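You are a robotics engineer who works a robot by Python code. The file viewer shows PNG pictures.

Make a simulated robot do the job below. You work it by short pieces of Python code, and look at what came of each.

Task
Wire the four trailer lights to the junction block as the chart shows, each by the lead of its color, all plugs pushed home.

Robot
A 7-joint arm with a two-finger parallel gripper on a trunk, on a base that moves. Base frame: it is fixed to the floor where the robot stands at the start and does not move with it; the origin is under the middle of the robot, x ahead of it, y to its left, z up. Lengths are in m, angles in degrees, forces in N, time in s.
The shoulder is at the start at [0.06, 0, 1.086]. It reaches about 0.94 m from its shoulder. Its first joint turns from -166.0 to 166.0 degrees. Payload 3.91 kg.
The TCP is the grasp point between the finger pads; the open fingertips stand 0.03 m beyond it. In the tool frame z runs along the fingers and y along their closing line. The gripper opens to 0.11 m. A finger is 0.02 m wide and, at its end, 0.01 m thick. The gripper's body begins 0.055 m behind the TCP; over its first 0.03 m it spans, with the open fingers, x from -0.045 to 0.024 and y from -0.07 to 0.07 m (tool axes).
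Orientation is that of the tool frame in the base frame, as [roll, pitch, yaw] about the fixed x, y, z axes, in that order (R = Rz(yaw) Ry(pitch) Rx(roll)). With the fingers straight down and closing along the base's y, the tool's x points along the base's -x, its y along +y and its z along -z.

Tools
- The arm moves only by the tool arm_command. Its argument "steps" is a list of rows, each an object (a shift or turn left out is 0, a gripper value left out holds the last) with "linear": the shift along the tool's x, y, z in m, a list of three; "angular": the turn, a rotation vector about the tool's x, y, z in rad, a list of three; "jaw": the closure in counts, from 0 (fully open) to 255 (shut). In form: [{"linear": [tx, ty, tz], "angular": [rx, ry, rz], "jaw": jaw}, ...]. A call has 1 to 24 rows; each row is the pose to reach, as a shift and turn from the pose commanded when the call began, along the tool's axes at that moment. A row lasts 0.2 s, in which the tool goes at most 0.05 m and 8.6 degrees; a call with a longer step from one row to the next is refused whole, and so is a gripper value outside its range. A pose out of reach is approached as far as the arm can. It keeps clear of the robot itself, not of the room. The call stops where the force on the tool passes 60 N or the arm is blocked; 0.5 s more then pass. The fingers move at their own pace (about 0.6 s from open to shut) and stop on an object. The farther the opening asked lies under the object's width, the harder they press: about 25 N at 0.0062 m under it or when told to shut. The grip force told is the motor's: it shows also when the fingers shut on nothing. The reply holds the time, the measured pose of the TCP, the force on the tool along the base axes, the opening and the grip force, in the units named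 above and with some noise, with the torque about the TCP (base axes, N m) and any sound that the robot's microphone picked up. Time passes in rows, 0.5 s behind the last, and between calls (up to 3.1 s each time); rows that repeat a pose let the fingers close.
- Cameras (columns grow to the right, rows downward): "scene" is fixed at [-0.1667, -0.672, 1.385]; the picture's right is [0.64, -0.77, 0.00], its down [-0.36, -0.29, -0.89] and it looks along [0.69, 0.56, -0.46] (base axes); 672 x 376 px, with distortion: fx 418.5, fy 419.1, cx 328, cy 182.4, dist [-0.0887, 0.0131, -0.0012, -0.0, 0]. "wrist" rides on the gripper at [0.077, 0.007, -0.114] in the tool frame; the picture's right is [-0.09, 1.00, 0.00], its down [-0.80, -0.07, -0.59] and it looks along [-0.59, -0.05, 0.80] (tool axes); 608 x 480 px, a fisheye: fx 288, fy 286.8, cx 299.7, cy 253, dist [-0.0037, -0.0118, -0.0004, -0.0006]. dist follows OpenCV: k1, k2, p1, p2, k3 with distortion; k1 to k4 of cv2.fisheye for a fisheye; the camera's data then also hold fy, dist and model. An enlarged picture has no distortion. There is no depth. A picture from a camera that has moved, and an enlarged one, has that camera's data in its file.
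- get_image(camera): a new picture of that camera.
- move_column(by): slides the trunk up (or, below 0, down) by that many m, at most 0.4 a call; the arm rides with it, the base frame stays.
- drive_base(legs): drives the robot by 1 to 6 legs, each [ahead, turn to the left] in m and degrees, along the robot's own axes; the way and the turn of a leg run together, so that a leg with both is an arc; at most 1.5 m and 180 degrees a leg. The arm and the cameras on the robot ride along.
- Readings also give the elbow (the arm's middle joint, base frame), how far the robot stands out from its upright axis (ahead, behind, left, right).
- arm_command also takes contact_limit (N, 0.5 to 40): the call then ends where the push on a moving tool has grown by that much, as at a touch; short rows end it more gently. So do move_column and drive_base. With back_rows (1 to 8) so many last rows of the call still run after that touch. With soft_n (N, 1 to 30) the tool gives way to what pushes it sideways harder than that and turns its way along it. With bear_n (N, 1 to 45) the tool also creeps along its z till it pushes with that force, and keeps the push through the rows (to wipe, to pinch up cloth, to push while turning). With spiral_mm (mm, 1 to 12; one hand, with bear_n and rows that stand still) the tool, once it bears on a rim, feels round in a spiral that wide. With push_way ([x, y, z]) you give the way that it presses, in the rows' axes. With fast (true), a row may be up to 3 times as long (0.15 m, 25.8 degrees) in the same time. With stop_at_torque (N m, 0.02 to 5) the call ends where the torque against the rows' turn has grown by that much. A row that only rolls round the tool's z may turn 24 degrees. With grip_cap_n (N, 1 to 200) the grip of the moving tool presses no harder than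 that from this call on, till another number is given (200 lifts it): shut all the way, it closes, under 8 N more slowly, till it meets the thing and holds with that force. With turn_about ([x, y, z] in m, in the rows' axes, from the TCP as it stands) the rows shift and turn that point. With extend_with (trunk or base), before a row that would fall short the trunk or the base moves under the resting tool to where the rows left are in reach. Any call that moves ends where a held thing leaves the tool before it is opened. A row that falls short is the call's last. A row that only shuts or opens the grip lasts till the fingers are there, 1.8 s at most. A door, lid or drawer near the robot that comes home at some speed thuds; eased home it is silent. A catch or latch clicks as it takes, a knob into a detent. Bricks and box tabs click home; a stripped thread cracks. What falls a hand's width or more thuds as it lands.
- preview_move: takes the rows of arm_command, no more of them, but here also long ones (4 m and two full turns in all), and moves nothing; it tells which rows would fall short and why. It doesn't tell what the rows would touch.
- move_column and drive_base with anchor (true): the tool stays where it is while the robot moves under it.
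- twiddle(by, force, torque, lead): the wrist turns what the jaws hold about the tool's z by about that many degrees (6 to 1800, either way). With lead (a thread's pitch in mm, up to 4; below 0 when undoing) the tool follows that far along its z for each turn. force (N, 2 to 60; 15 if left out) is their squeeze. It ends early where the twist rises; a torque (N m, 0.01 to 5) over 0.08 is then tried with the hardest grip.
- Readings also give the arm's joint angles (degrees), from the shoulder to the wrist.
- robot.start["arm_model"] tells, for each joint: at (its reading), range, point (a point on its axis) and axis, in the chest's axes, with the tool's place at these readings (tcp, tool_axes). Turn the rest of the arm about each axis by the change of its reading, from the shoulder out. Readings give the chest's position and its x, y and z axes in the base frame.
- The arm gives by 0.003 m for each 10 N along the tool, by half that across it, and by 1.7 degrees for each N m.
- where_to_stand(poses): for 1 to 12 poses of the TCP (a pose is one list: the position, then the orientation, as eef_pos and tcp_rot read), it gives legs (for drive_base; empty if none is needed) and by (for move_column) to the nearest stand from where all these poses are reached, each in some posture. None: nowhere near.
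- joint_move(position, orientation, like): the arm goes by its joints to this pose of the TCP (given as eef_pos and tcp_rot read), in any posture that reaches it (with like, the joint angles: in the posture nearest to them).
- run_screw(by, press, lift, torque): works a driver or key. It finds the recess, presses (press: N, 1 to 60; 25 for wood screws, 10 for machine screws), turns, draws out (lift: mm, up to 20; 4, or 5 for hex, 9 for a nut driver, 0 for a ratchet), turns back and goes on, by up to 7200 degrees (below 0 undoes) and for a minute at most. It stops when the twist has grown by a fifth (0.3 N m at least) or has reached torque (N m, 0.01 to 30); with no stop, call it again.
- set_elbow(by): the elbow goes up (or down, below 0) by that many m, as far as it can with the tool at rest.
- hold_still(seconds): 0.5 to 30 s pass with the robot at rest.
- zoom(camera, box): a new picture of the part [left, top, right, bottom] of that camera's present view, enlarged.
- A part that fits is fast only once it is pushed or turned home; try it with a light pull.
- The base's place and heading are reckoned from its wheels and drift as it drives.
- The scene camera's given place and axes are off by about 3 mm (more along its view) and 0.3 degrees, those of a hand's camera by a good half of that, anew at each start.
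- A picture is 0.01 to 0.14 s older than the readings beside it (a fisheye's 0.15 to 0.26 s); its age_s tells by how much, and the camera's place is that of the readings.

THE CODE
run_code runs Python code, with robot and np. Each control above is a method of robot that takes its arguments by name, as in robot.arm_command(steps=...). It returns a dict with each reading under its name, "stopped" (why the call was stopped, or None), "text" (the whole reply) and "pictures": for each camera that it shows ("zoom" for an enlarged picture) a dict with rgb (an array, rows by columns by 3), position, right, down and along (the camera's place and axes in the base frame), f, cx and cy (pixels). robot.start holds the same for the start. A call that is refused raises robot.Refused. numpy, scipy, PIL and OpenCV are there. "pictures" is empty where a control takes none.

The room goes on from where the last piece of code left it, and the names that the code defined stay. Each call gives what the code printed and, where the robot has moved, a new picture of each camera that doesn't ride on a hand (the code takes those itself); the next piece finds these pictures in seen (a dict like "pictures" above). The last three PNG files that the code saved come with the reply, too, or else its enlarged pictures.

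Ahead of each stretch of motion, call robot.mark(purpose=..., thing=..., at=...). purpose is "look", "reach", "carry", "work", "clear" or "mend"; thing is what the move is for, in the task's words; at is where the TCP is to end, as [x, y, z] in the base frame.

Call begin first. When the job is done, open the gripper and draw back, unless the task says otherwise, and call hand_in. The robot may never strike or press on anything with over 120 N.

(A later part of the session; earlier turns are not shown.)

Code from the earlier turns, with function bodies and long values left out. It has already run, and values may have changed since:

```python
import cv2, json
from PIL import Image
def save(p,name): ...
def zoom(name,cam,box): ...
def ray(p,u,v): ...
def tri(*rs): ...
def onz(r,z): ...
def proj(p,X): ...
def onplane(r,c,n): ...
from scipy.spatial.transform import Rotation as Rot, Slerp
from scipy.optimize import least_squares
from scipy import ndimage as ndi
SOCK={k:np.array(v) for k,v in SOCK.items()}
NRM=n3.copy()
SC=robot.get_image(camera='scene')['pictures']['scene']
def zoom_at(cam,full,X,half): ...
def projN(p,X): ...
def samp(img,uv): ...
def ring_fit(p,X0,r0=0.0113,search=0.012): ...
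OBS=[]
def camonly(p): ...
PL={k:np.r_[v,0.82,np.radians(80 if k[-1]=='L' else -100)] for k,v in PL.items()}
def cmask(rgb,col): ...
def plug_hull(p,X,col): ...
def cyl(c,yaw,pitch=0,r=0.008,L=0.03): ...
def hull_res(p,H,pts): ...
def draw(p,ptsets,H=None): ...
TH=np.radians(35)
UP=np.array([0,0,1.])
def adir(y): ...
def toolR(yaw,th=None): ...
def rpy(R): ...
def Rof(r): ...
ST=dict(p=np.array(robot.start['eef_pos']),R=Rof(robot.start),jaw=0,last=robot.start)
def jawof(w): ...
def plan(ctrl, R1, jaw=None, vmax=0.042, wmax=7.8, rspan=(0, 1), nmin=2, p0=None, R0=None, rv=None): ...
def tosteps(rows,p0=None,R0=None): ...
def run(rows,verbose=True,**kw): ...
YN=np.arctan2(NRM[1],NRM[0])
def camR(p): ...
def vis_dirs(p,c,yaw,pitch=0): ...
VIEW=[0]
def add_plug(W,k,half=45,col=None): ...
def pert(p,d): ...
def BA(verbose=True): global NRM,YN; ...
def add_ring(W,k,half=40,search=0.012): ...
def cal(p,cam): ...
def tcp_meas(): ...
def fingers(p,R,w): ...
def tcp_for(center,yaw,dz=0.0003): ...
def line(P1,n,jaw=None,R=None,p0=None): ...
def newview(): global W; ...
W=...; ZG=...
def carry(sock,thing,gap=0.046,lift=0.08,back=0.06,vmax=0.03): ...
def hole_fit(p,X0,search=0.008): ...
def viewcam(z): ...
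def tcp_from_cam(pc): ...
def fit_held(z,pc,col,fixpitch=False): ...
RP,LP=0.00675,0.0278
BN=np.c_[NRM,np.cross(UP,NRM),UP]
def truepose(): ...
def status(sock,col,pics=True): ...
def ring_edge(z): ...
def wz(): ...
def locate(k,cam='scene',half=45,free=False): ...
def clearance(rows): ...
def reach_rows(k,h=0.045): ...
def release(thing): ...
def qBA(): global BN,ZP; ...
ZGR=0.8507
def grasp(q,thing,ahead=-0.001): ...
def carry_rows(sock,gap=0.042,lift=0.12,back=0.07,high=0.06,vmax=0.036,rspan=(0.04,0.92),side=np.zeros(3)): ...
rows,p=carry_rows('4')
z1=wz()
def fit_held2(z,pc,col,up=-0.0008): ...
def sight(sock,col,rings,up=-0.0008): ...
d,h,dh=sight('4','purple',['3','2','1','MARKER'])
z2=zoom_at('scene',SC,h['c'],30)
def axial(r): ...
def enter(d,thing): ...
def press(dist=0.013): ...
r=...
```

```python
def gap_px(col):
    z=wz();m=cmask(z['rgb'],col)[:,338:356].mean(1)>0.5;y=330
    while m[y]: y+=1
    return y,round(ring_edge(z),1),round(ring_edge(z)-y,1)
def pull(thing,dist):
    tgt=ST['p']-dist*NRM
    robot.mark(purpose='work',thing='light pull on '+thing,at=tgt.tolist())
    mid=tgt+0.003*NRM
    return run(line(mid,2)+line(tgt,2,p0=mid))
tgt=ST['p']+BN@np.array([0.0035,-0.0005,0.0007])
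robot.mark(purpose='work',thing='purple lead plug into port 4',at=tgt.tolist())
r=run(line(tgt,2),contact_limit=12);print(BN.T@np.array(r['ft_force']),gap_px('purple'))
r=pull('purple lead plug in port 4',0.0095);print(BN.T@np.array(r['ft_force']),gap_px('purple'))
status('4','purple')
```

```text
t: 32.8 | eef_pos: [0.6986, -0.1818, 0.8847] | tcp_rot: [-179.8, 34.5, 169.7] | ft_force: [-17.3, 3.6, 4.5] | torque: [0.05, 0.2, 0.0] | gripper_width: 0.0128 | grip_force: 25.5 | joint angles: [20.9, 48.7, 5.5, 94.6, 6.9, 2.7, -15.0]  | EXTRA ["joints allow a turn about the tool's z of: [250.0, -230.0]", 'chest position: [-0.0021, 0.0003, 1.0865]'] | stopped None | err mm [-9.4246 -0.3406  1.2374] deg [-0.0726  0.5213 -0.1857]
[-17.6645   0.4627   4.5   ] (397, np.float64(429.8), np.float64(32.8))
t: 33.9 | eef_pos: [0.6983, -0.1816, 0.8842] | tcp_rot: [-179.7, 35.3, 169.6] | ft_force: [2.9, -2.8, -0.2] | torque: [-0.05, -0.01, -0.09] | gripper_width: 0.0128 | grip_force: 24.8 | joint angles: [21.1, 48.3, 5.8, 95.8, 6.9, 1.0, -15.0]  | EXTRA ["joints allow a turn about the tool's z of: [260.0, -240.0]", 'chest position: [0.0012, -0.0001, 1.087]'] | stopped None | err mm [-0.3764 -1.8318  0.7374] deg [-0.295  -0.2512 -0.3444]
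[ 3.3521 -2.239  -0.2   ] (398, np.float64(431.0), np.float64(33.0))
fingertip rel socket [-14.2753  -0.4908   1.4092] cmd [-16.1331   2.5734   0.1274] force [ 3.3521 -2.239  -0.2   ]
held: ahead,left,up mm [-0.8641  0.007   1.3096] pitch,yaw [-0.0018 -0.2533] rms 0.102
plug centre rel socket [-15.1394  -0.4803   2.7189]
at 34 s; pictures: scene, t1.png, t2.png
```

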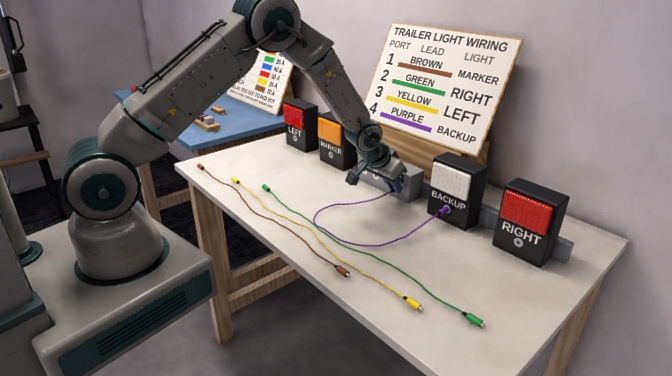

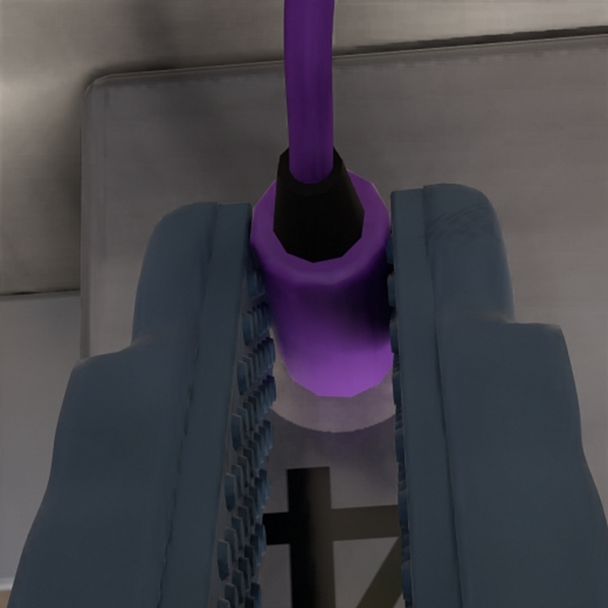

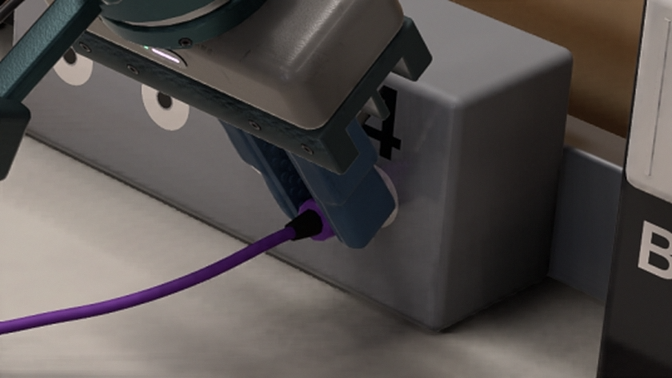

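```python
def topview(name='top.png'):
    xs=np.arange(0.86,0.28,-0.0009);ys=np.arange(0.48,-0.64,-0.0009);Y,X=np.meshgrid(ys,xs);Pt=np.c_[X.ravel(),Y.ravel(),np.full(X.size,0.821)]
    out=np.zeros(X.shape+(3,),np.uint8)
    for box in ([150,90,640,366],[165,120,365,232],[300,140,500,252],[230,190,430,302],[360,215,580,338]):
        z=cal(robot.zoom(camera='scene',box=box)['pictures']['zoom'],'scene');uv=projN(z,Pt).reshape(X.shape+(2,)).astype(np.float32)
        im=cv2.remap(np.asarray(z['rgb'],np.uint8),uv[...,0],uv[...,1],cv2.INTER_LINEAR);m=(uv[...,0]>1)&(uv[...,0]<670)&(uv[...,1]>1)&(uv[...,1]<376);out[m]=im[m]
    for x in np.arange(0.3,0.86,0.1):
        for y in np.arange(-0.6,0.48,0.1):
            u,v=int((0.48-y)/0.0009),int((0.86-x)/0.0009);cv2.drawMarker(out,(u,v),(0,0,255),markerSize=6)
            if abs(x-0.3)<1e-6: cv2.putText(out,'%.1f'%y,(u,v-4),0,0.4,(255,0,0))
            if abs(y-0.4)<1e-6: cv2.putText(out,'%.1f'%x,(u-30,v),0,0.4,(255,0,0))
    Image.fromarray(out).save(name)
topview();save(robot.zoom(camera='scene',box=[270,180,410,258])['pictures']['zoom'],'t1.png')
for k in ('greenL','greenR'): q,im,_=locate(k)
```

```text
greenL scene [0.5375 0.1376] yaw 72.8 moved mm [-0.186   0.8193] deg -5.9 rms 0.23
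greenR scene [ 0.4242 -0.5296] yaw -100.0 moved mm [0.1143 0.0699] deg 0.5 rms 0.23
at 34 s; pictures: top.png, t1.png
```

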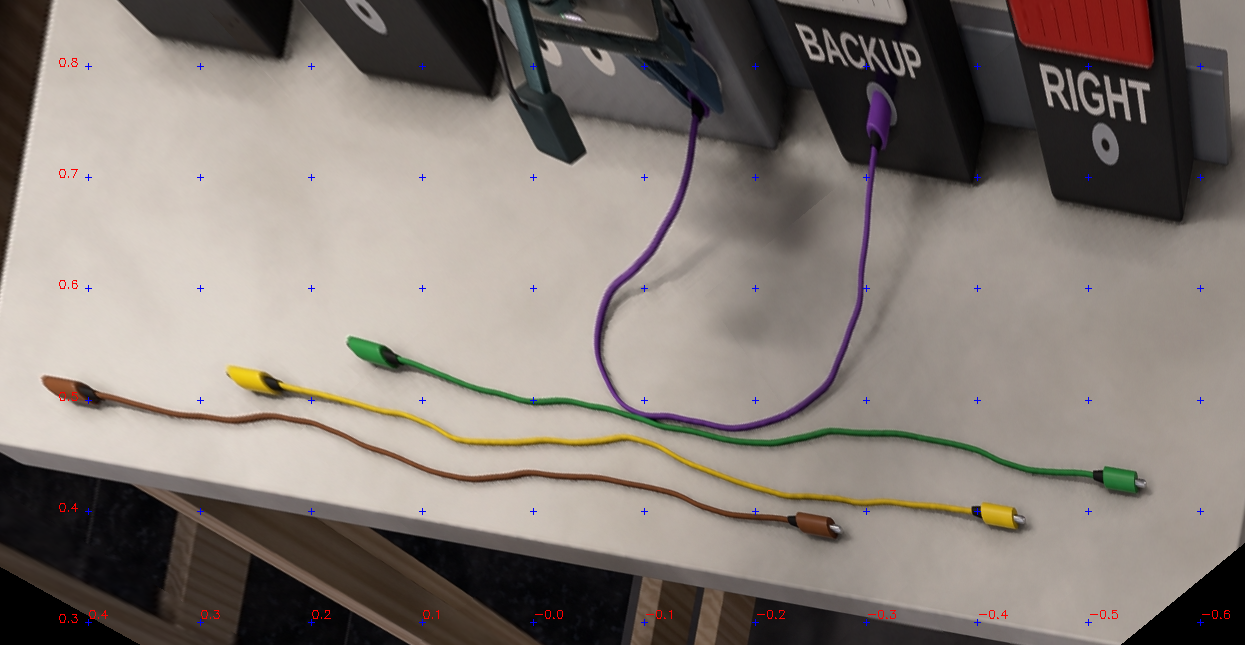

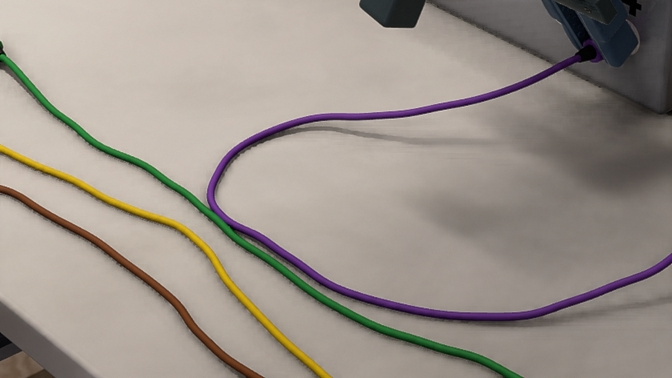

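```python
CUR={}
def locate2(k,cam='scene',half=45):
    old=PL[k].copy();PL[k]=CUR.get(k,old).copy()
    try: q,im,rms=locate(k,cam,half)
    finally: PL[k]=old
    CUR[k]=q;return q,im,rms
def resync():
    pt,Rt=truepose();pm,Rm=tcp_meas();e=0.65*pt+0.35*pm-ST['p'];print('resync',e*1e3);ST['p']=ST['p']+0.7*e
def reach_rows(q,h=0.035):
    p,R=tcp_for(q[:3],q[3]);p[2]=ZGR;pre=p+h*UP
    rows=plan([ST['p']-0.09*NRM+0.13*UP,pre+0.07*UP,pre],R,vmax=0.042,wmax=7.8,rspan=(0.06,0.97))
    return rows,p
def go_to_plug(k,thing):
    rows,p=reach_rows(CUR[k]);print(len(rows),clearance(rows)[0]);t=robot.preview_move(steps=tosteps(rows[:24]))['text'];print(t)
    assert t.startswith('every row') and clearance(rows)[0]>0.025
    robot.mark(purpose='reach',thing=thing,at=p.tolist())
    r=run(rows);assert not r['stopped']
    Wc=robot.get_image(camera='wrist')['pictures']['wrist'];save(Wc,'t0.png')
    q,im,rms=locate2(k,'wrist',55);Image.fromarray(im).save('t2.png');return q,rms
locate2('greenL')
release('purple lead plug in port 4');assert ST['last']['gripper_width']>0.025
resync()
q,rms=go_to_plug('greenL','green lead plug')
```

```text
greenL scene [0.5375 0.1376] yaw 72.7 moved mm [-0.1637  0.8461] deg -6.0 rms 0.22
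t: 34.6 | eef_pos: [0.6991, -0.181, 0.8831] | tcp_rot: [-180.0, 34.8, 169.5] | ft_force: [-0.8, 0.4, -0.1] | torque: [-0.01, 0.03, -0.02] | gripper_width: 0.0338 | grip_force: 0.0 | joint angles: [21.2, 48.5, 6.0, 95.2, 6.9, 1.8, -14.9]  | EXTRA ["joints allow a turn about the tool's z of: [250.0, -240.0]", 'chest position: [0.0007, 0.0002, 1.0871]'] | stopped None | err mm [-1.5444 -0.8758 -0.3626] deg [ 0.036   0.1967 -0.2717]
resync [-2.0851  0.1385  0.2834]
15 0.033
every row is in reach
t: 38.1 | eef_pos: [0.5329, 0.1216, 0.8848] | tcp_rot: [-179.9, 35.0, -107.3] | ft_force: [0.1, 0.7, 0.0] | torque: [-0.01, 0.03, -0.02] | gripper_width: 0.0338 | grip_force: 0.0 | joint angles: [40.3, 54.0, 52.9, 118.6, -25.1, 14.4, -54.2]  | EXTRA ["joints allow a turn about the tool's z of: [310.0, -160.0]", 'chest position: [0.0007, -0.0015, 1.086]'] | stopped None | err mm [ 0.5007  0.4505 -0.9   ] deg [-0.0243 -0.0782 -0.1001]
greenL wrist [0.5381 0.136 ] yaw 74.4 moved mm [ 0.5958 -1.5712] deg 1.7 rms 0.14
at 38 s; pictures: scene, t0.png, t2.png
```

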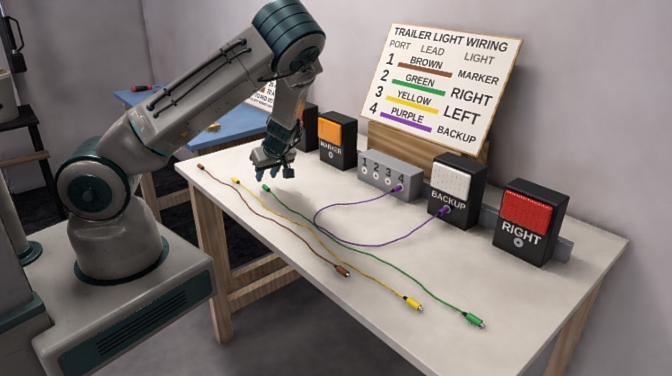

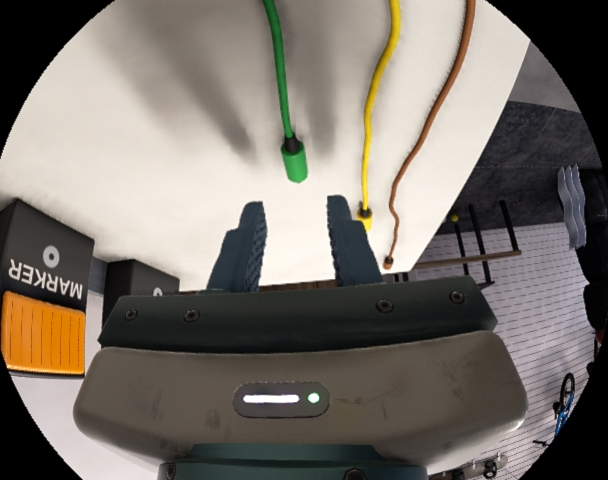

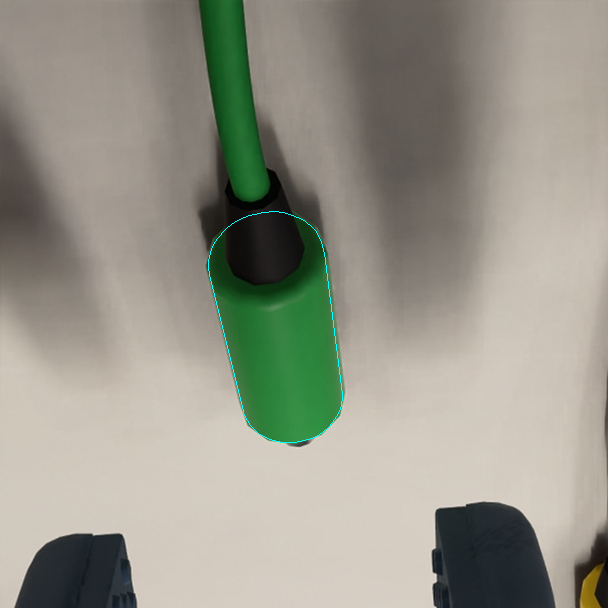

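```python
ZGR=0.8512
def pick_and_carry(k,sock,thing,where,**kw):
    resync()
    ok=grasp(CUR[k],thing,ahead=0.0);assert ok
    print('grasp z true',tcp_from_cam(cal(ST['zg'],'wrist'))[0]);h=fit_held2(ST['zg'],cal(ST['zg'],'wrist'),k[:-1],-0.001)
    assert abs(h['q'][3])<0.08 and -0.002<h['q'][0]<0.007
    rows,p=carry_rows(sock,**kw);print(len(rows),clearance(rows)[0]);t=robot.preview_move(steps=tosteps(rows[:24]))['text'];print(t)
    assert t.startswith('every row') and clearance(rows)[0]>0.025
    robot.mark(purpose='carry',thing=thing+' to '+where,at=p.tolist())
    r=run(rows);assert not r['stopped']
    newview();save(W,'t0.png')
def scene_check(h,sock):
    z2=zoom_at('scene',SC,h['c'],30);Image.fromarray(draw(cal(z2,'scene'),[cyl(h['c'],h['yaw'],0,RP,LP)[72:],cyl(SOCK[sock],YN,0,0.011,0)])).save('t3.png')
pick_and_carry('greenL','2','green lead plug','port 2',gap=0.044,lift=0.14,high=0.09,side=np.array([0.01,-0.02,0]))
d,h,dh=sight('2','green',['3','1','MARKER'],-0.001);scene_check(h,'2')
```

```text
resync [ 1.1225 -0.8242  0.1186]
t: 40.3 | eef_pos: [0.5327, 0.1192, 0.8507] | tcp_rot: [-180.0, 34.9, -105.9] | ft_force: [-0.2, 0.5, -0.7] | torque: [0.0, 0.02, 0.01] | gripper_width: 0.0333 | grip_force: 0.0 | joint angles: [38.7, 58.4, 49.8, 117.0, -27.4, 13.0, -56.4]  | EXTRA ["joints allow a turn about the tool's z of: [320.0, -150.0]", 'chest position: [0.0007, -0.0014, 1.086]'] | stopped None | err mm [-0.7774 -0.2362 -0.5   ] deg [-0.0962  0.0271 -0.3167]
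t: 40.9 | eef_pos: [0.5329, 0.1191, 0.8507] | tcp_rot: [179.9, 35.0, -105.7] | ft_force: [0.5, 0.2, 0.6] | mean force: [-0.27, -0.33, 0.27] | torque: [0.0, -0.01, 0.0] | gripper_width: 0.0125 | grip_force: 24.5 | joint angles: [38.7, 58.4, 49.8, 117.0, -27.4, 13.0, -56.4]  | EXTRA ['grip_force: 24.5', "joints allow a turn about the tool's z of: [320.0, -150.0]", 'chest position: [0.0008, -0.0014, 1.086]'] | stopped None | err mm [-0.5774 -0.3362 -0.5   ] deg [ 0.0221  0.0789 -0.0593]
grasp z true [0.5345 0.1182 0.8506]
held: ahead,left,r mm [ 3.6136 -0.319   7.0713] pitch,yaw [0.4566 0.1066] rms 0.105
17 0.056
every row is in reach
t: 44.8 | eef_pos: [0.6882, -0.0888, 0.8835] | tcp_rot: [-179.8, 35.3, 169.9] | ft_force: [0.0, 0.4, 0.4] | torque: [0.0, 0.0, 0.01] | gripper_width: 0.0125 | grip_force: 25.3 | joint angles: [6.3, 45.6, -1.7, 102.1, 13.7, -2.9, -10.8]  | EXTRA ["joints allow a turn about the tool's z of: [300.0, -310.0]", 'chest position: [0.0007, -0.0013, 1.086]'] | stopped None | err mm [ 0.941  -2.4581 -0.3352] deg [-0.214  -0.2664  0.0394]
mount [  74.6224    5.0824 -113.7506    0.0647    0.1149    0.0587]
3 off mm [-0.5904 -3.2633  4.2185] r 11.17 score 0.48 res 0.017
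1 off mm [-0.5246 -2.8997  4.3753] r 11.13 score 0.86 res 0.019
MARKER off mm [-0.5321 -2.9412  4.6586] r 10.85 score 0.97 res 0.019
BA: ZP 0.8257 yn -10.26 S4 [ 0.7305 -0.1885  0.8595] wrist [ 1.5558 -1.4836  0.8146  1.0186  1.4736 -1.1456] V [ 0.2539 -1.6006  0.0817  1.3278  0.0885 -0.8754]
hole seen - model [ 0.     -0.5057  0.0069] r 3.33 score 0.61
held: ahead,left,r mm [ 3.9715 -0.3286  7.1371] pitch,yaw [ 0.297  -0.0263] rms 0.152
hole - tip [13.6289  3.6759  2.6582] yaw off -0.042494552374385826
true-cmd [ 2.2115 -4.1409 -1.4825] [-0.2217 -0.1301 -0.0263]
at 45 s; pictures: scene, t0.png, t1.png, t3.png
```

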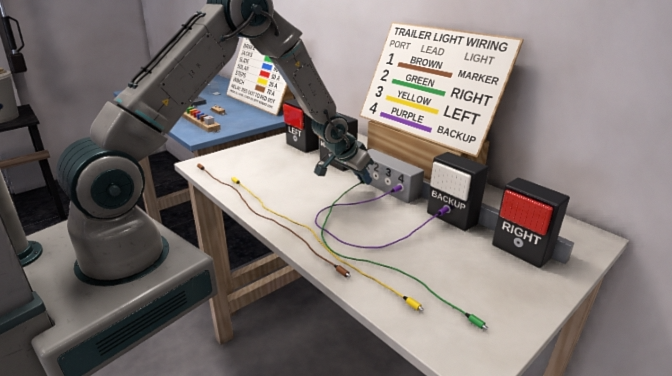

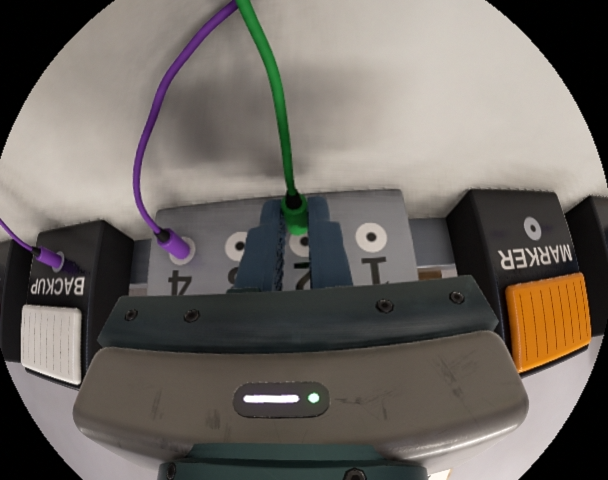

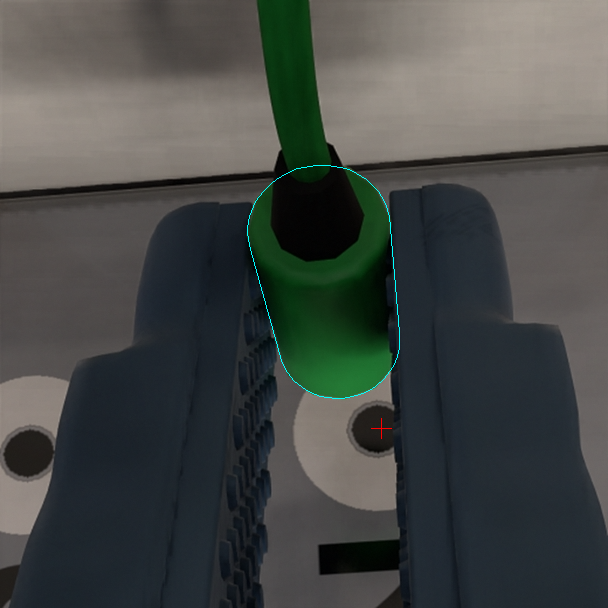

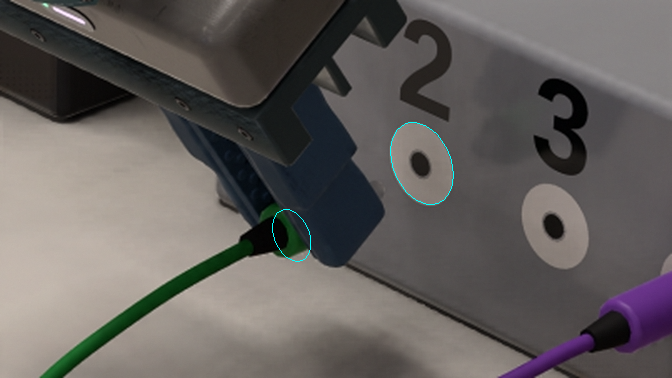

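```python
def add_ring(W,k,half=40,search=0.012):
    z=zoom_at('wrist',W,SOCK[k],half);f=ring_fit(z,SOCK[k],0.011,search);good=f['score']>0.4 and f['res']<0.00005 and abs(f['r']-0.011)<0.0004
    print(k,'off mm',(f['C']-SOCK[k])*1e3,'r',round(f['r']*1e3,2),'score',round(f['score'],2),'res',round(f['res']*1e3,3),good)
    if good: OBS.append(dict(cam='wrist',name=k,p=camonly(z),uv=f['uv'],ang=f['ang'],view=VIEW[0]))
def add_own(sock):
    z1=wz();pc=viewcam(z1);uv=projN(pc,SOCK[sock])[0];X=onplane(ray(z1,*uv),SOCK[sock],NRM)
    hf=hole_fit(z1,X,0.002);f=ring_fit(z1,hf['C'],0.011,0.0002);print('own ring r',f['r'],f['res'],(f['C']-hf['C'])*1e3)
    if np.linalg.norm(f['C']-hf['C'])<0.0004: OBS.append(dict(cam='wrist',name=sock,p=camonly(z1),uv=(f['uv']+hf['uv'])/2,ang=f['ang'],view=VIEW[0]))
def scene_refine(h,sock,col):
    z2=cal(zoom_at('scene',SC,h['c'],30),'scene');u=h['c']-W['position'];u/=np.linalg.norm(u)
    m=cmask(z2['rgb'],col);reg=np.zeros(m.shape,np.uint8);cv2.fillConvexPoly(reg,cv2.convexHull(projN(z2,cyl(h['c'],h['yaw'],0,0.009,0.038)).astype(np.int32)),1)
    m=cv2.morphologyEx((m&(reg>0)).astype(np.uint8),cv2.MORPH_OPEN,np.ones((3,3),np.uint8));lab,n=ndi.label(m)
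    if n==0: print('plug hidden');save(z2,'t3.png');return None
    m=lab==(np.bincount(lab.ravel())[1:].argmax()+1)
    yy,xx=np.nonzero(m);H=cv2.convexHull(np.c_[xx,yy].astype(np.int32))[:,0].astype(float)
    ang=np.arange(72)*5;vis=vis_dirs(z2,h['c'],h['yaw'])&(((ang>=60)&(ang<=110))|((ang>=170)&(ang<=225)))
    f=least_squares(lambda s:hull_res(z2,H,cyl(h['c']+s[0]*u,h['yaw'],0,0.0067,LP))[vis],[0.],x_scale=1e-3,loss='soft_l1',f_scale=0.3)
    c=h['c']+f.x[0]*u;d=BN.T@(SOCK[sock]-h['tip']-f.x[0]*u);print('slide mm',f.x*1e3,'res',f.fun.round(1),'hole - tip',d*1e3)
    im=draw(z2,[cyl(c,h['yaw'],0,0.0067,LP)[72:],cyl(c+0.0185*adir(h['yaw']),h['yaw'],0,0.0022,0.009),cyl(SOCK[sock],YN,0,0.011,0)])
    Image.fromarray(im[90:320,170:500]).resize((990,690),Image.BICUBIC).save('t3.png');return d
add_own('2')
d,h,dh=sight('2','green',['3'],-0.0003);d2=scene_refine(h,'2','green')
```

```text
own ring r 0.011216146510774596 3.757918677616337e-05 [0.0463 0.2556 0.0618]
3 off mm [-0.5037 -2.7817  3.6551] r 11.14 score 0.48 res 0.019 True
BA: ZP 0.8257 yn -10.26 S4 [ 0.7303 -0.1886  0.8596] wrist [ 1.5137 -1.4498  0.8513  1.0534  1.7044 -1.1006] V [ 0.3558 -1.6581  0.3267  1.357   0.3713 -0.7159]
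hole seen - model [ 0.     -0.1603 -0.0505] r 3.32 score 0.61
held: ahead,left,r mm [ 2.6462 -0.2541  7.0649] pitch,yaw [ 0.0159 -0.0446] rms 0.149
hole - tip [14.5149  3.2787  2.2164] yaw off -0.050216527220846165
true-cmd [ 2.4547 -4.0506 -1.6115] [-0.208  -0.1325 -0.0138]
slide mm [-4.2366] res [ 2.2  0.6 -0.2 -0.2 -0.1  0.1  0.2  0.2  0.3  0.3  0.3  0.1 -0.  -0.  -0.   0.   0.1  0.2] hole - tip [18.2844  3.1071  0.2902]
at 45 s; pictures: t1.png, t3.png
```

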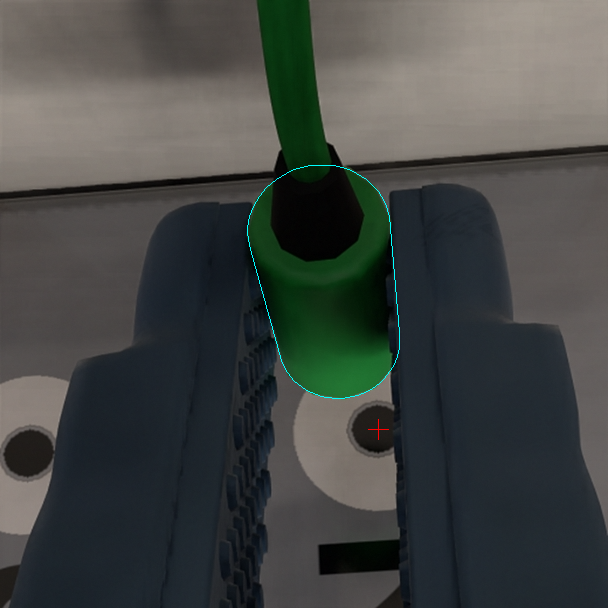

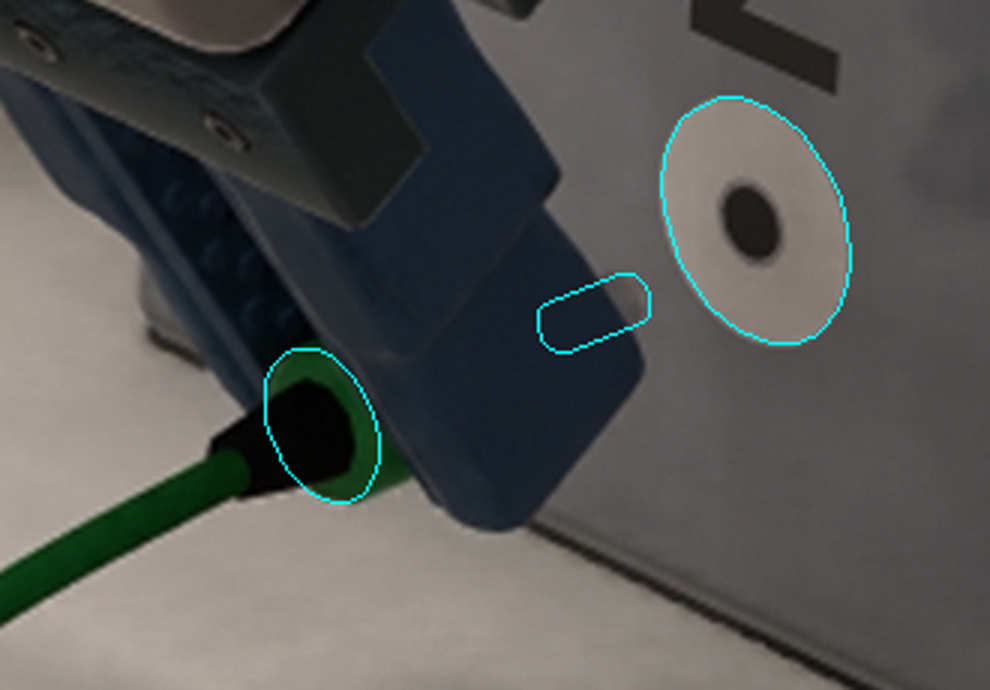

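```python
def close_in(d,thing,gap=0.006):
    p0=ST['p'].copy();lat=BN@np.r_[0,d[1],d[2]];a=d[0]-gap
    rows=[dict(P=p0+w*lat+s*a*NRM,R=ST['R']) for w,s in((0.35,0.3),(0.85,0.75),(1,1))]
    robot.mark(purpose='carry',thing=thing,at=rows[-1]['P'].tolist());return run(rows)
close_in(np.array([0.0175,0.0031,0.0008]),'green lead plug to port 2')
newview();d,h,dh=sight('2','green',['3','1','MARKER'],0.0);d2=scene_refine(h,'2','green')
```

```text
t: 45.8 | eef_pos: [0.6999, -0.0877, 0.8839] | tcp_rot: [-179.8, 35.3, 169.9] | ft_force: [0.3, -0.8, -0.3] | torque: [0.05, 0.03, 0.01] | gripper_width: 0.0125 | grip_force: 24.9 | joint angles: [5.2, 46.4, -2.7, 99.7, 14.1, -1.2, -10.4]  | EXTRA ["joints allow a turn about the tool's z of: [310.0, -270.0]", 'chest position: [0.0008, -0.0014, 1.086]'] | stopped None | err mm [ 0.7727 -2.3597 -0.7352] deg [-0.214  -0.2664  0.0394]
mount [  75.4353    7.3016 -114.7016    0.0909    0.1586    0.1203]
3 off mm [-0.3994 -2.2061  2.375 ] r 11.17 score 0.84 res 0.028 True
1 off mm [-0.3931 -2.171   2.6489] r 11.08 score 0.87 res 0.02 True
MARKER off mm [-0.5749 -3.1751  3.2658] r 10.81 score 0.96 res 0.022 True
BA: ZP 0.826 yn -10.28 S4 [ 0.7303 -0.1886  0.8599] wrist [ 1.5148 -1.3817  0.7583  0.8442  1.6963 -1.2108] V [ 0.099  -0.6221 -0.2179  0.6829  0.5976 -1.0451]
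hole seen - model [ 0.     -0.1216 -0.3301] r 3.46 score 0.58
held: ahead,left,r mm [ 2.3417 -0.2697  7.0191] pitch,yaw [ 0.4965 -0.1416] rms 0.147
hole - tip [ 4.9728 -1.6601  0.344 ] yaw off -0.18257668467586707
true-cmd [ 1.1943 -1.9159 -0.5814] [-0.2094 -0.1269 -0.0629]
slide mm [-3.0545] res [2.4 1.  0.1 0.3 0.4 0.6 0.7 0.7 0.8 0.8 0.8 0.3 0.2 0.1 0.1 0.1 0.1 0. ] hole - tip [ 7.6988 -1.7922 -1.0277]
at 46 s; pictures: scene, t1.png, t3.png
```

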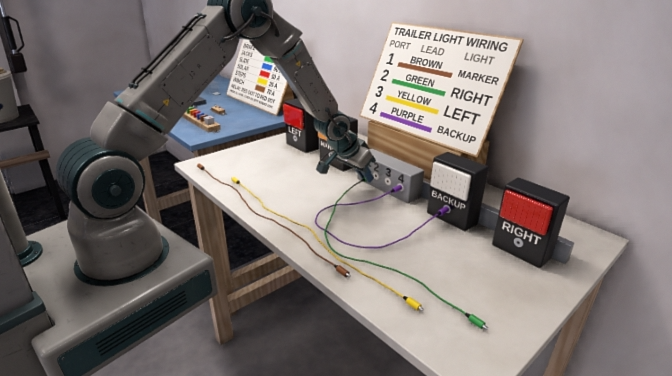

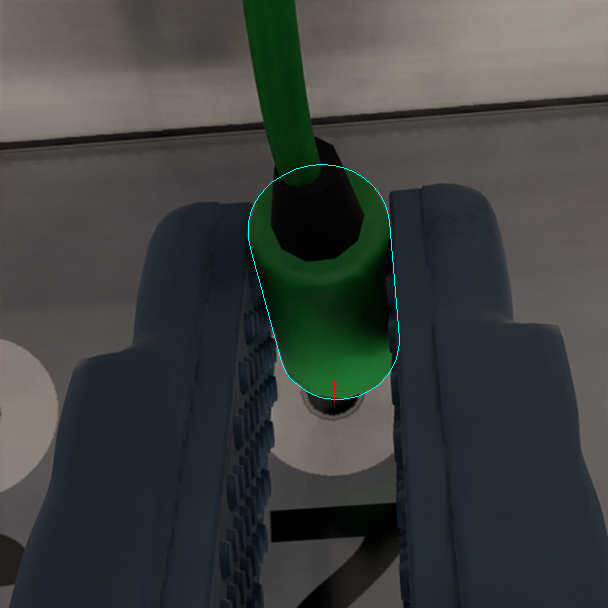

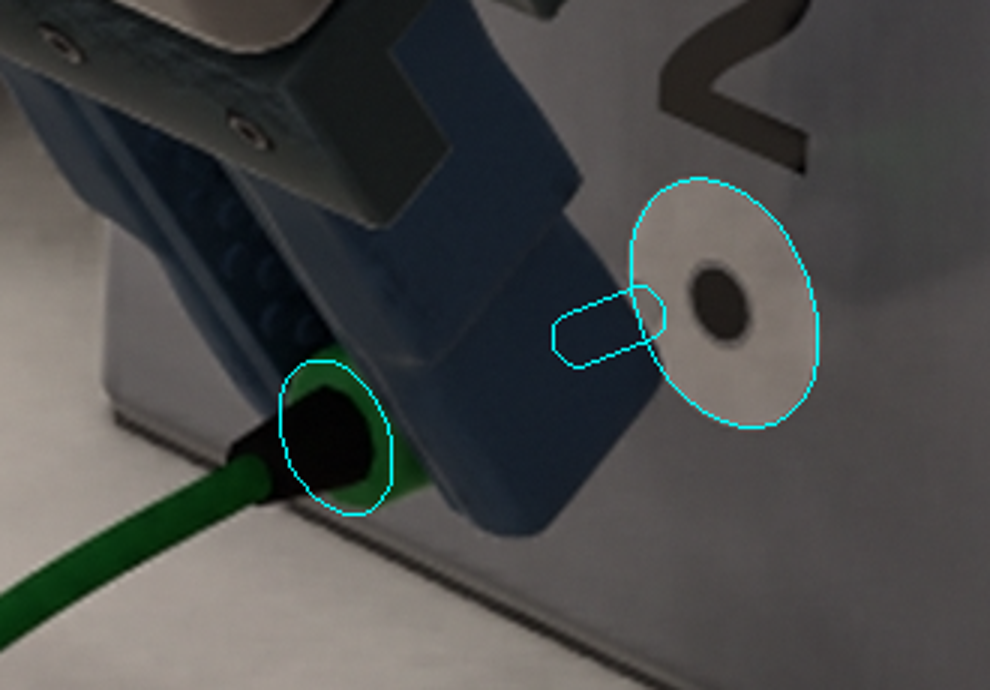

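```python
def enter(d,thing):
    p0=ST['p'].copy();lat=BN@np.r_[0,d[1],d[2]];rows=[]
    a=d[0]-0.0035
    ws=((0.4,0.25),(0.85,0.6),(1,0.85),(1,1)) if a>0.008 else ((0.6,0.45),(1,1))
    for w,s in ws: rows.append(dict(P=p0+w*lat+s*a*NRM,R=ST['R']))
    for s in np.linspace(a,d[0]+0.004,5)[1:]: rows.append(dict(P=p0+lat+s*NRM,R=ST['R']))
    robot.mark(purpose='work',thing=thing,at=(p0+lat+(d[0]+0.009)*NRM).tolist())
    return run(rows,contact_limit=6)
def seat(d,sock,col,where,dist=0.016):
    r=enter(d,f'{col} lead plug into {where}');print('enter F',BN.T@np.array(r['ft_force']))
    if r['stopped'] or axial(r)<-5: status(sock,col);return False
    heard='snap' in r['text']
    r=press(dist);F=axial(r);g=gap_px(col);heard|='snap' in r['text'];print('press F',BN.T@np.array(r['ft_force']),g,heard)
    if r['stopped'] or not heard or F>-12: status(sock,col);return False
    r=pull(f'{col} lead plug in {where}',(-F+3.5)*COMP.get(sock,0.00046));print('pull F',BN.T@np.array(r['ft_force']),gap_px(col))
    status(sock,col);return True
COMP={'RIGHT':0.00056,'LEFT':0.0005}
print(seat(np.array([0.0068,-0.0016,-0.0007]),'2','green','port 2'))
```

```text
t: 47.4 | eef_pos: [0.7084, -0.091, 0.8836] | tcp_rot: [-179.9, 35.1, 169.9] | ft_force: [-2.8, -0.7, -0.4] | torque: [0.02, 0.04, -0.01] | gripper_width: 0.0125 | grip_force: 25.2 | joint angles: [5.1, 47.3, -3.1, 97.7, 14.1, 0.0, -10.4]  | EXTRA ["joints allow a turn about the tool's z of: [330.0, -340.0]", 'chest position: [0.0006, -0.0014, 1.086]'] | stopped None | err mm [-1.0686 -2.1587 -0.3352] deg [-0.0982 -0.084   0.0971]
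enter F [-2.6302 -1.1883 -0.4   ]
t: 49.5 | eef_pos: [0.717, -0.0906, 0.8848] | tcp_rot: [-179.8, 33.8, 169.9] | ft_force: [-18.9, 1.2, 0.1] | torque: [0.02, 0.38, -0.04] | gripper_width: 0.0125 | grip_force: 24.7 | joint angles: [4.3, 48.6, -4.4, 94.4, 14.3, 3.5, -9.9]  | EXTRA ["joints allow a turn about the tool's z of: [240.0, -250.0]", 'chest position: [-0.0014, 0.0005, 1.0855]', 'heard: snap'] | stopped None | err mm [-8.2119  1.0956  0.8648] deg [0.0496 1.2103 0.0415]
press F [-18.8109  -2.1909   0.1   ] (398, np.float64(463.1), np.float64(65.1)) True
t: 50.4 | eef_pos: [0.7166, -0.0905, 0.8844] | tcp_rot: [-179.7, 34.8, 169.8] | ft_force: [0.0, -2.7, -2.8] | torque: [-0.04, 0.05, -0.05] | gripper_width: 0.0125 | grip_force: 25.2 | joint angles: [4.8, 48.2, -3.6, 95.7, 14.1, 1.5, -10.1]  | EXTRA ["joints allow a turn about the tool's z of: [250.0, -250.0]", 'chest position: [0.0007, -0.0, 1.0864]'] | stopped None | err mm [ 1.4864 -0.6353  0.4648] deg [-0.2066  0.2405 -0.1171]
pull F [ 0.4817 -2.6567 -2.8   ] (399, np.float64(464.7), np.float64(65.7))
fingertip rel socket [-13.9524   0.2988  -1.734 ] cmd [-15.3636   2.1744  -0.5115] force [ 0.4817 -2.6567 -2.8   ]
held: ahead,left,up mm [-2.0196  0.0008  2.0448] pitch,yaw [-0.0026 -0.246 ] rms 0.139
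plug centre rel socket [-15.9719   0.3004   0.3108]
True
at 50 s; pictures: scene, t1.png, t2.png
```

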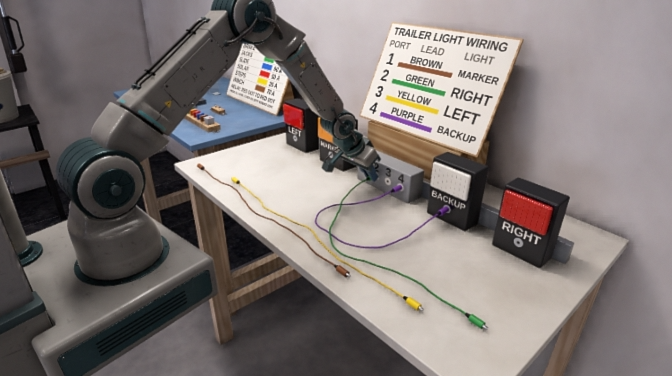

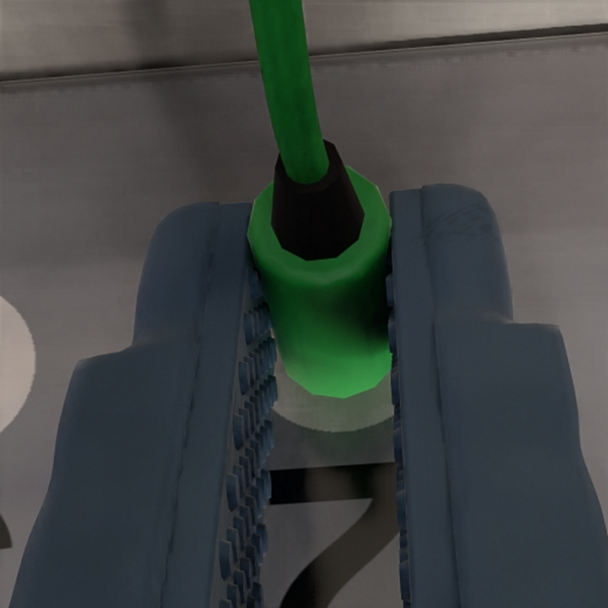

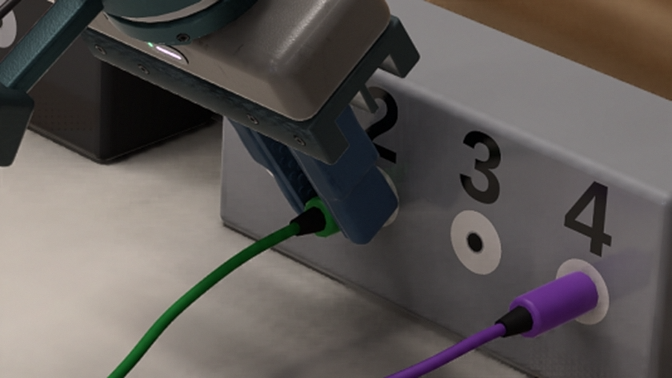

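```python
def ring_edge(z):
    g=np.asarray(z['rgb'],float).mean(2)[:,338:356].mean(1);d=-ndi.gaussian_filter1d(g,1.2,order=1);k=408+d[408:455].argmax();w=np.clip(d[k-3:k+4],0,None);return k-3+w@np.arange(7)/w.sum()
tgt=ST['p']+BN@np.array([-0.0015,-0.0005,-0.0003])
robot.mark(purpose='work',thing='light pull on green lead plug in port 2',at=tgt.tolist())
r=run(line(tgt,1));g=gap_px('green');print(BN.T@np.array(r['ft_force']),g)
assert axial(r)>2 and g[2]<36
locate2('greenR')
release('green lead plug in port 2');assert ST['last']['gripper_width']>0.025
resync()
q,rms=go_to_plug('greenR','green lead, other plug')
```

```text
t: 50.8 | eef_pos: [0.7165, -0.0905, 0.8843] | tcp_rot: [-179.8, 35.1, 169.7] | ft_force: [3.9, -2.2, -2.1] | torque: [-0.05, -0.01, -0.03] | gripper_width: 0.0125 | grip_force: 25.1 | joint angles: [4.8, 48.1, -3.6, 96.0, 14.2, 1.1, -10.1]  | EXTRA ["joints allow a turn about the tool's z of: [250.0, -250.0]", 'chest position: [0.0011, -0.0001, 1.0864]'] | stopped None | err mm [ 2.9516 -0.4109  0.6648] deg [-0.1789 -0.0692 -0.1603]
[ 4.2299 -1.469  -2.1   ] (398, np.float64(430.4), np.float64(32.4))
greenR scene [ 0.4231 -0.5347] yaw -103.6 moved mm [-1.1182 -5.3217] deg -3.1 rms 0.24
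t: 51.5 | eef_pos: [0.7164, -0.0908, 0.8836] | tcp_rot: [-179.9, 35.2, 169.8] | ft_force: [-0.3, 0.3, 0.5] | torque: [0.01, -0.04, 0.01] | gripper_width: 0.0346 | grip_force: 0.1 | joint angles: [4.6, 48.0, -3.7, 96.0, 14.2, 1.1, -10.0]  | EXTRA ["joints allow a turn about the tool's z of: [250.0, -250.0]", 'chest position: [0.0001, 0.0008, 1.0875]'] | stopped None | err mm [ 0.8837 -0.3541 -0.0352] deg [-0.116  -0.1823 -0.003 ]
resync [1.1144 0.2122 0.3407]
17 0.032
every row is in reach
t: 55.4 | eef_pos: [0.4251, -0.5204, 0.8854] | tcp_rot: [-179.8, 34.8, 76.4] | ft_force: [-0.1, -0.2, -0.6] | torque: [-0.01, -0.03, 0.02] | gripper_width: 0.0346 | grip_force: 0.1 | joint angles: [11.4, 66.0, -55.8, 91.0, 40.5, 26.7, 33.4]  | EXTRA ["joints allow a turn about the tool's z of: [160.0, -280.0]", 'chest position: [0.0002, 0.0005, 1.0871]'] | stopped None | err mm [-2.0092 -2.3966 -0.8   ] deg [ 0.233   0.1124 -0.098 ]
greenR wrist [ 0.4221 -0.5345] yaw -102.9 moved mm [-0.9722  0.1793] deg 0.7 rms 0.08
at 55 s; pictures: scene, t0.png, t2.png
```

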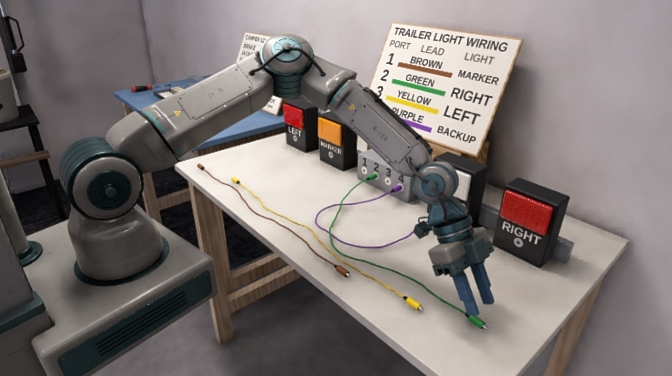

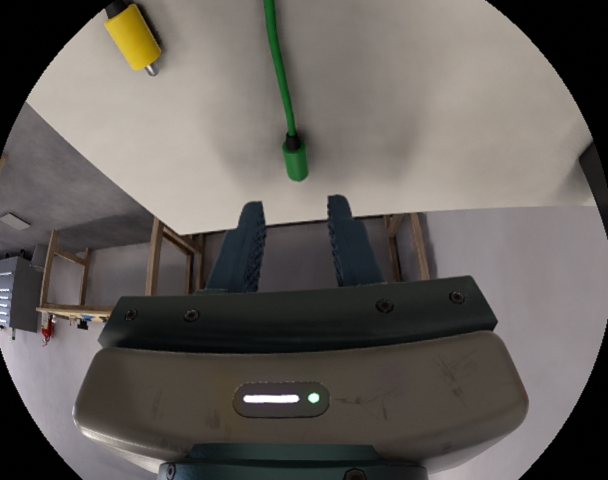

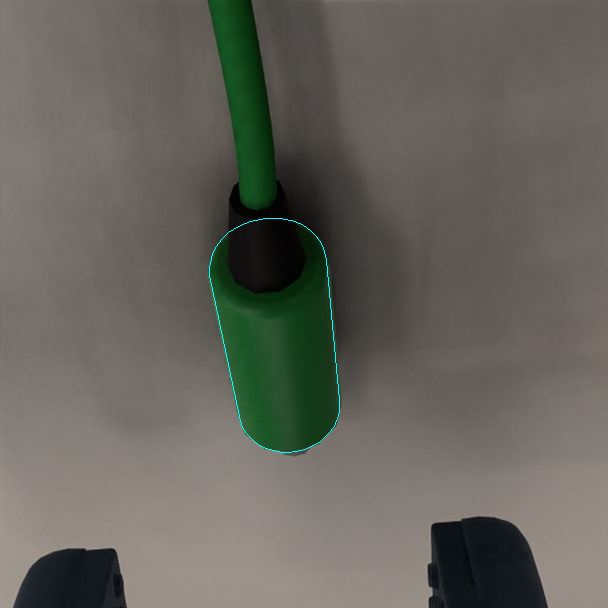

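```python
def carry_rows(sock,gap=0.042,lift=0.12,back=0.06,high=0.06,vmax=0.036,rspan=(0.04,0.92),side=np.zeros(3)):
    p,R=tcp_for(SOCK[sock]-gap*NRM,YN,0.0);p1=p-0.006*NRM
    rows=plan([ST['p']+lift*UP+side,p1-back*NRM+high*UP,p1],R,vmax=vmax,wmax=7.5,rspan=rspan)
    rows+=[dict(P=p1+s*NRM,R=R) for s in (0.0032,0.0052,0.006)]
    return rows,p
pick_and_carry('greenR','RIGHT','green lead plug','RIGHT light',gap=0.042,lift=0.17,high=0.11)
qBA();add_own('RIGHT')
d,h,dh=sight('RIGHT','green',['3'],0.0);d2=scene_refine(h,'RIGHT','green')
```

```text
resync [-2.7012 -2.5442 -0.3987]
t: 57.5 | eef_pos: [0.4254, -0.5153, 0.8511] | tcp_rot: [-179.7, 34.8, 77.0] | ft_force: [-0.6, -1.0, 0.0] | torque: [0.0, 0.02, -0.02] | gripper_width: 0.0346 | grip_force: 0.0 | joint angles: [12.1, 68.5, -53.1, 90.9, 41.7, 23.4, 33.5]  | EXTRA ["joints allow a turn about the tool's z of: [160.0, -290.0]", 'chest position: [0.0003, 0.0007, 1.0871]'] | stopped None | err mm [-0.5305  2.4755 -0.1   ] deg [ 0.2501  0.1949 -0.2617]
t: 58.1 | eef_pos: [0.4255, -0.5155, 0.8508] | tcp_rot: [-179.7, 34.8, 77.0] | ft_force: [0.5, 0.5, 0.4] | mean force: [-0.11, 0.21, 0.1] | torque: [0.02, 0.0, 0.0] | gripper_width: 0.0126 | grip_force: 25.0 | joint angles: [12.2, 68.6, -53.1, 90.9, 41.7, 23.4, 33.6]  | EXTRA ['grip_force: 25.0', "joints allow a turn about the tool's z of: [160.0, -290.0]", 'chest position: [0.0003, 0.0007, 1.0871]'] | stopped None | err mm [-0.4305  2.2755 -0.4   ] deg [ 0.2501  0.1949 -0.2617]
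grasp z true [ 0.4283 -0.5171  0.8512]
held: ahead,left,r mm [ 2.8372 -0.2623  6.925 ] pitch,yaw [ 0.5784 -0.1865] rms 0.172
21 0.054
every row is in reach
t: 62.4 | eef_pos: [0.6125, -0.5138, 0.8839] | tcp_rot: [179.8, 35.1, 169.2] | ft_force: [0.7, -0.7, 0.7] | torque: [0.01, -0.01, -0.01] | gripper_width: 0.0125 | grip_force: 24.7 | joint angles: [55.3, 63.0, 13.5, 64.2, 22.7, 28.2, -59.2]  | EXTRA ["joints allow a turn about the tool's z of: [250.0, -160.0]", 'chest position: [0.0002, 0.0006, 1.0874]'] | stopped None | err mm [ 0.8761  0.8027 -0.254 ] deg [ 0.1427 -0.1283 -0.4089]
mount [  76.1884    5.9038 -113.2952   -0.0651    0.0462   -0.1853]
BA: ZP 0.826 yn -10.28 S4 [ 0.7303 -0.1886  0.8599] wrist [ 1.5148 -1.3817  0.7583  0.8442  1.6963 -1.2108] V [-0. -0.  0.  0. -0. -0.]
own ring r 0.01087573914033897 7.352973516328715e-05 [0.0171 0.0946 0.1374]
3 off mm [-1.1928 -6.5791 11.1131] r 10.0 score 0.33 res 0.465 False
BA: ZP 0.827 yn -10.28 S4 [ 0.73   -0.1885  0.8608] wrist [ 1.4343 -0.6744  0.4787  0.7659  1.8908 -1.1608] V [-0.9368 -0.0692 -0.0191  0.0869 -0.9989 -0.0439]
hole seen - model [-0.      0.0963 -0.044 ] r 3.26 score 0.75
held: ahead,left,r mm [ 2.2233 -0.2648  7.047 ] pitch,yaw [ 0.274  -0.3065] rms 0.133
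hole - tip [14.6532  1.8046  1.9061] yaw off -0.5773089528148294
true-cmd [ 1.5555 -0.818  -0.9588] [ 0.0973 -0.1248 -0.2779]
slide mm [-2.6376] res [-0.2 -0.1 -0.1  0.  -0.  -0.  -0.  -0.   0.  -0.   0.   0.   0.1 -0.  -0.1 -0.1 -0.2] hole - tip [17.0079  1.6702  0.7254]
at 62 s; pictures: scene, t0.png, t1.png, t3.png
```

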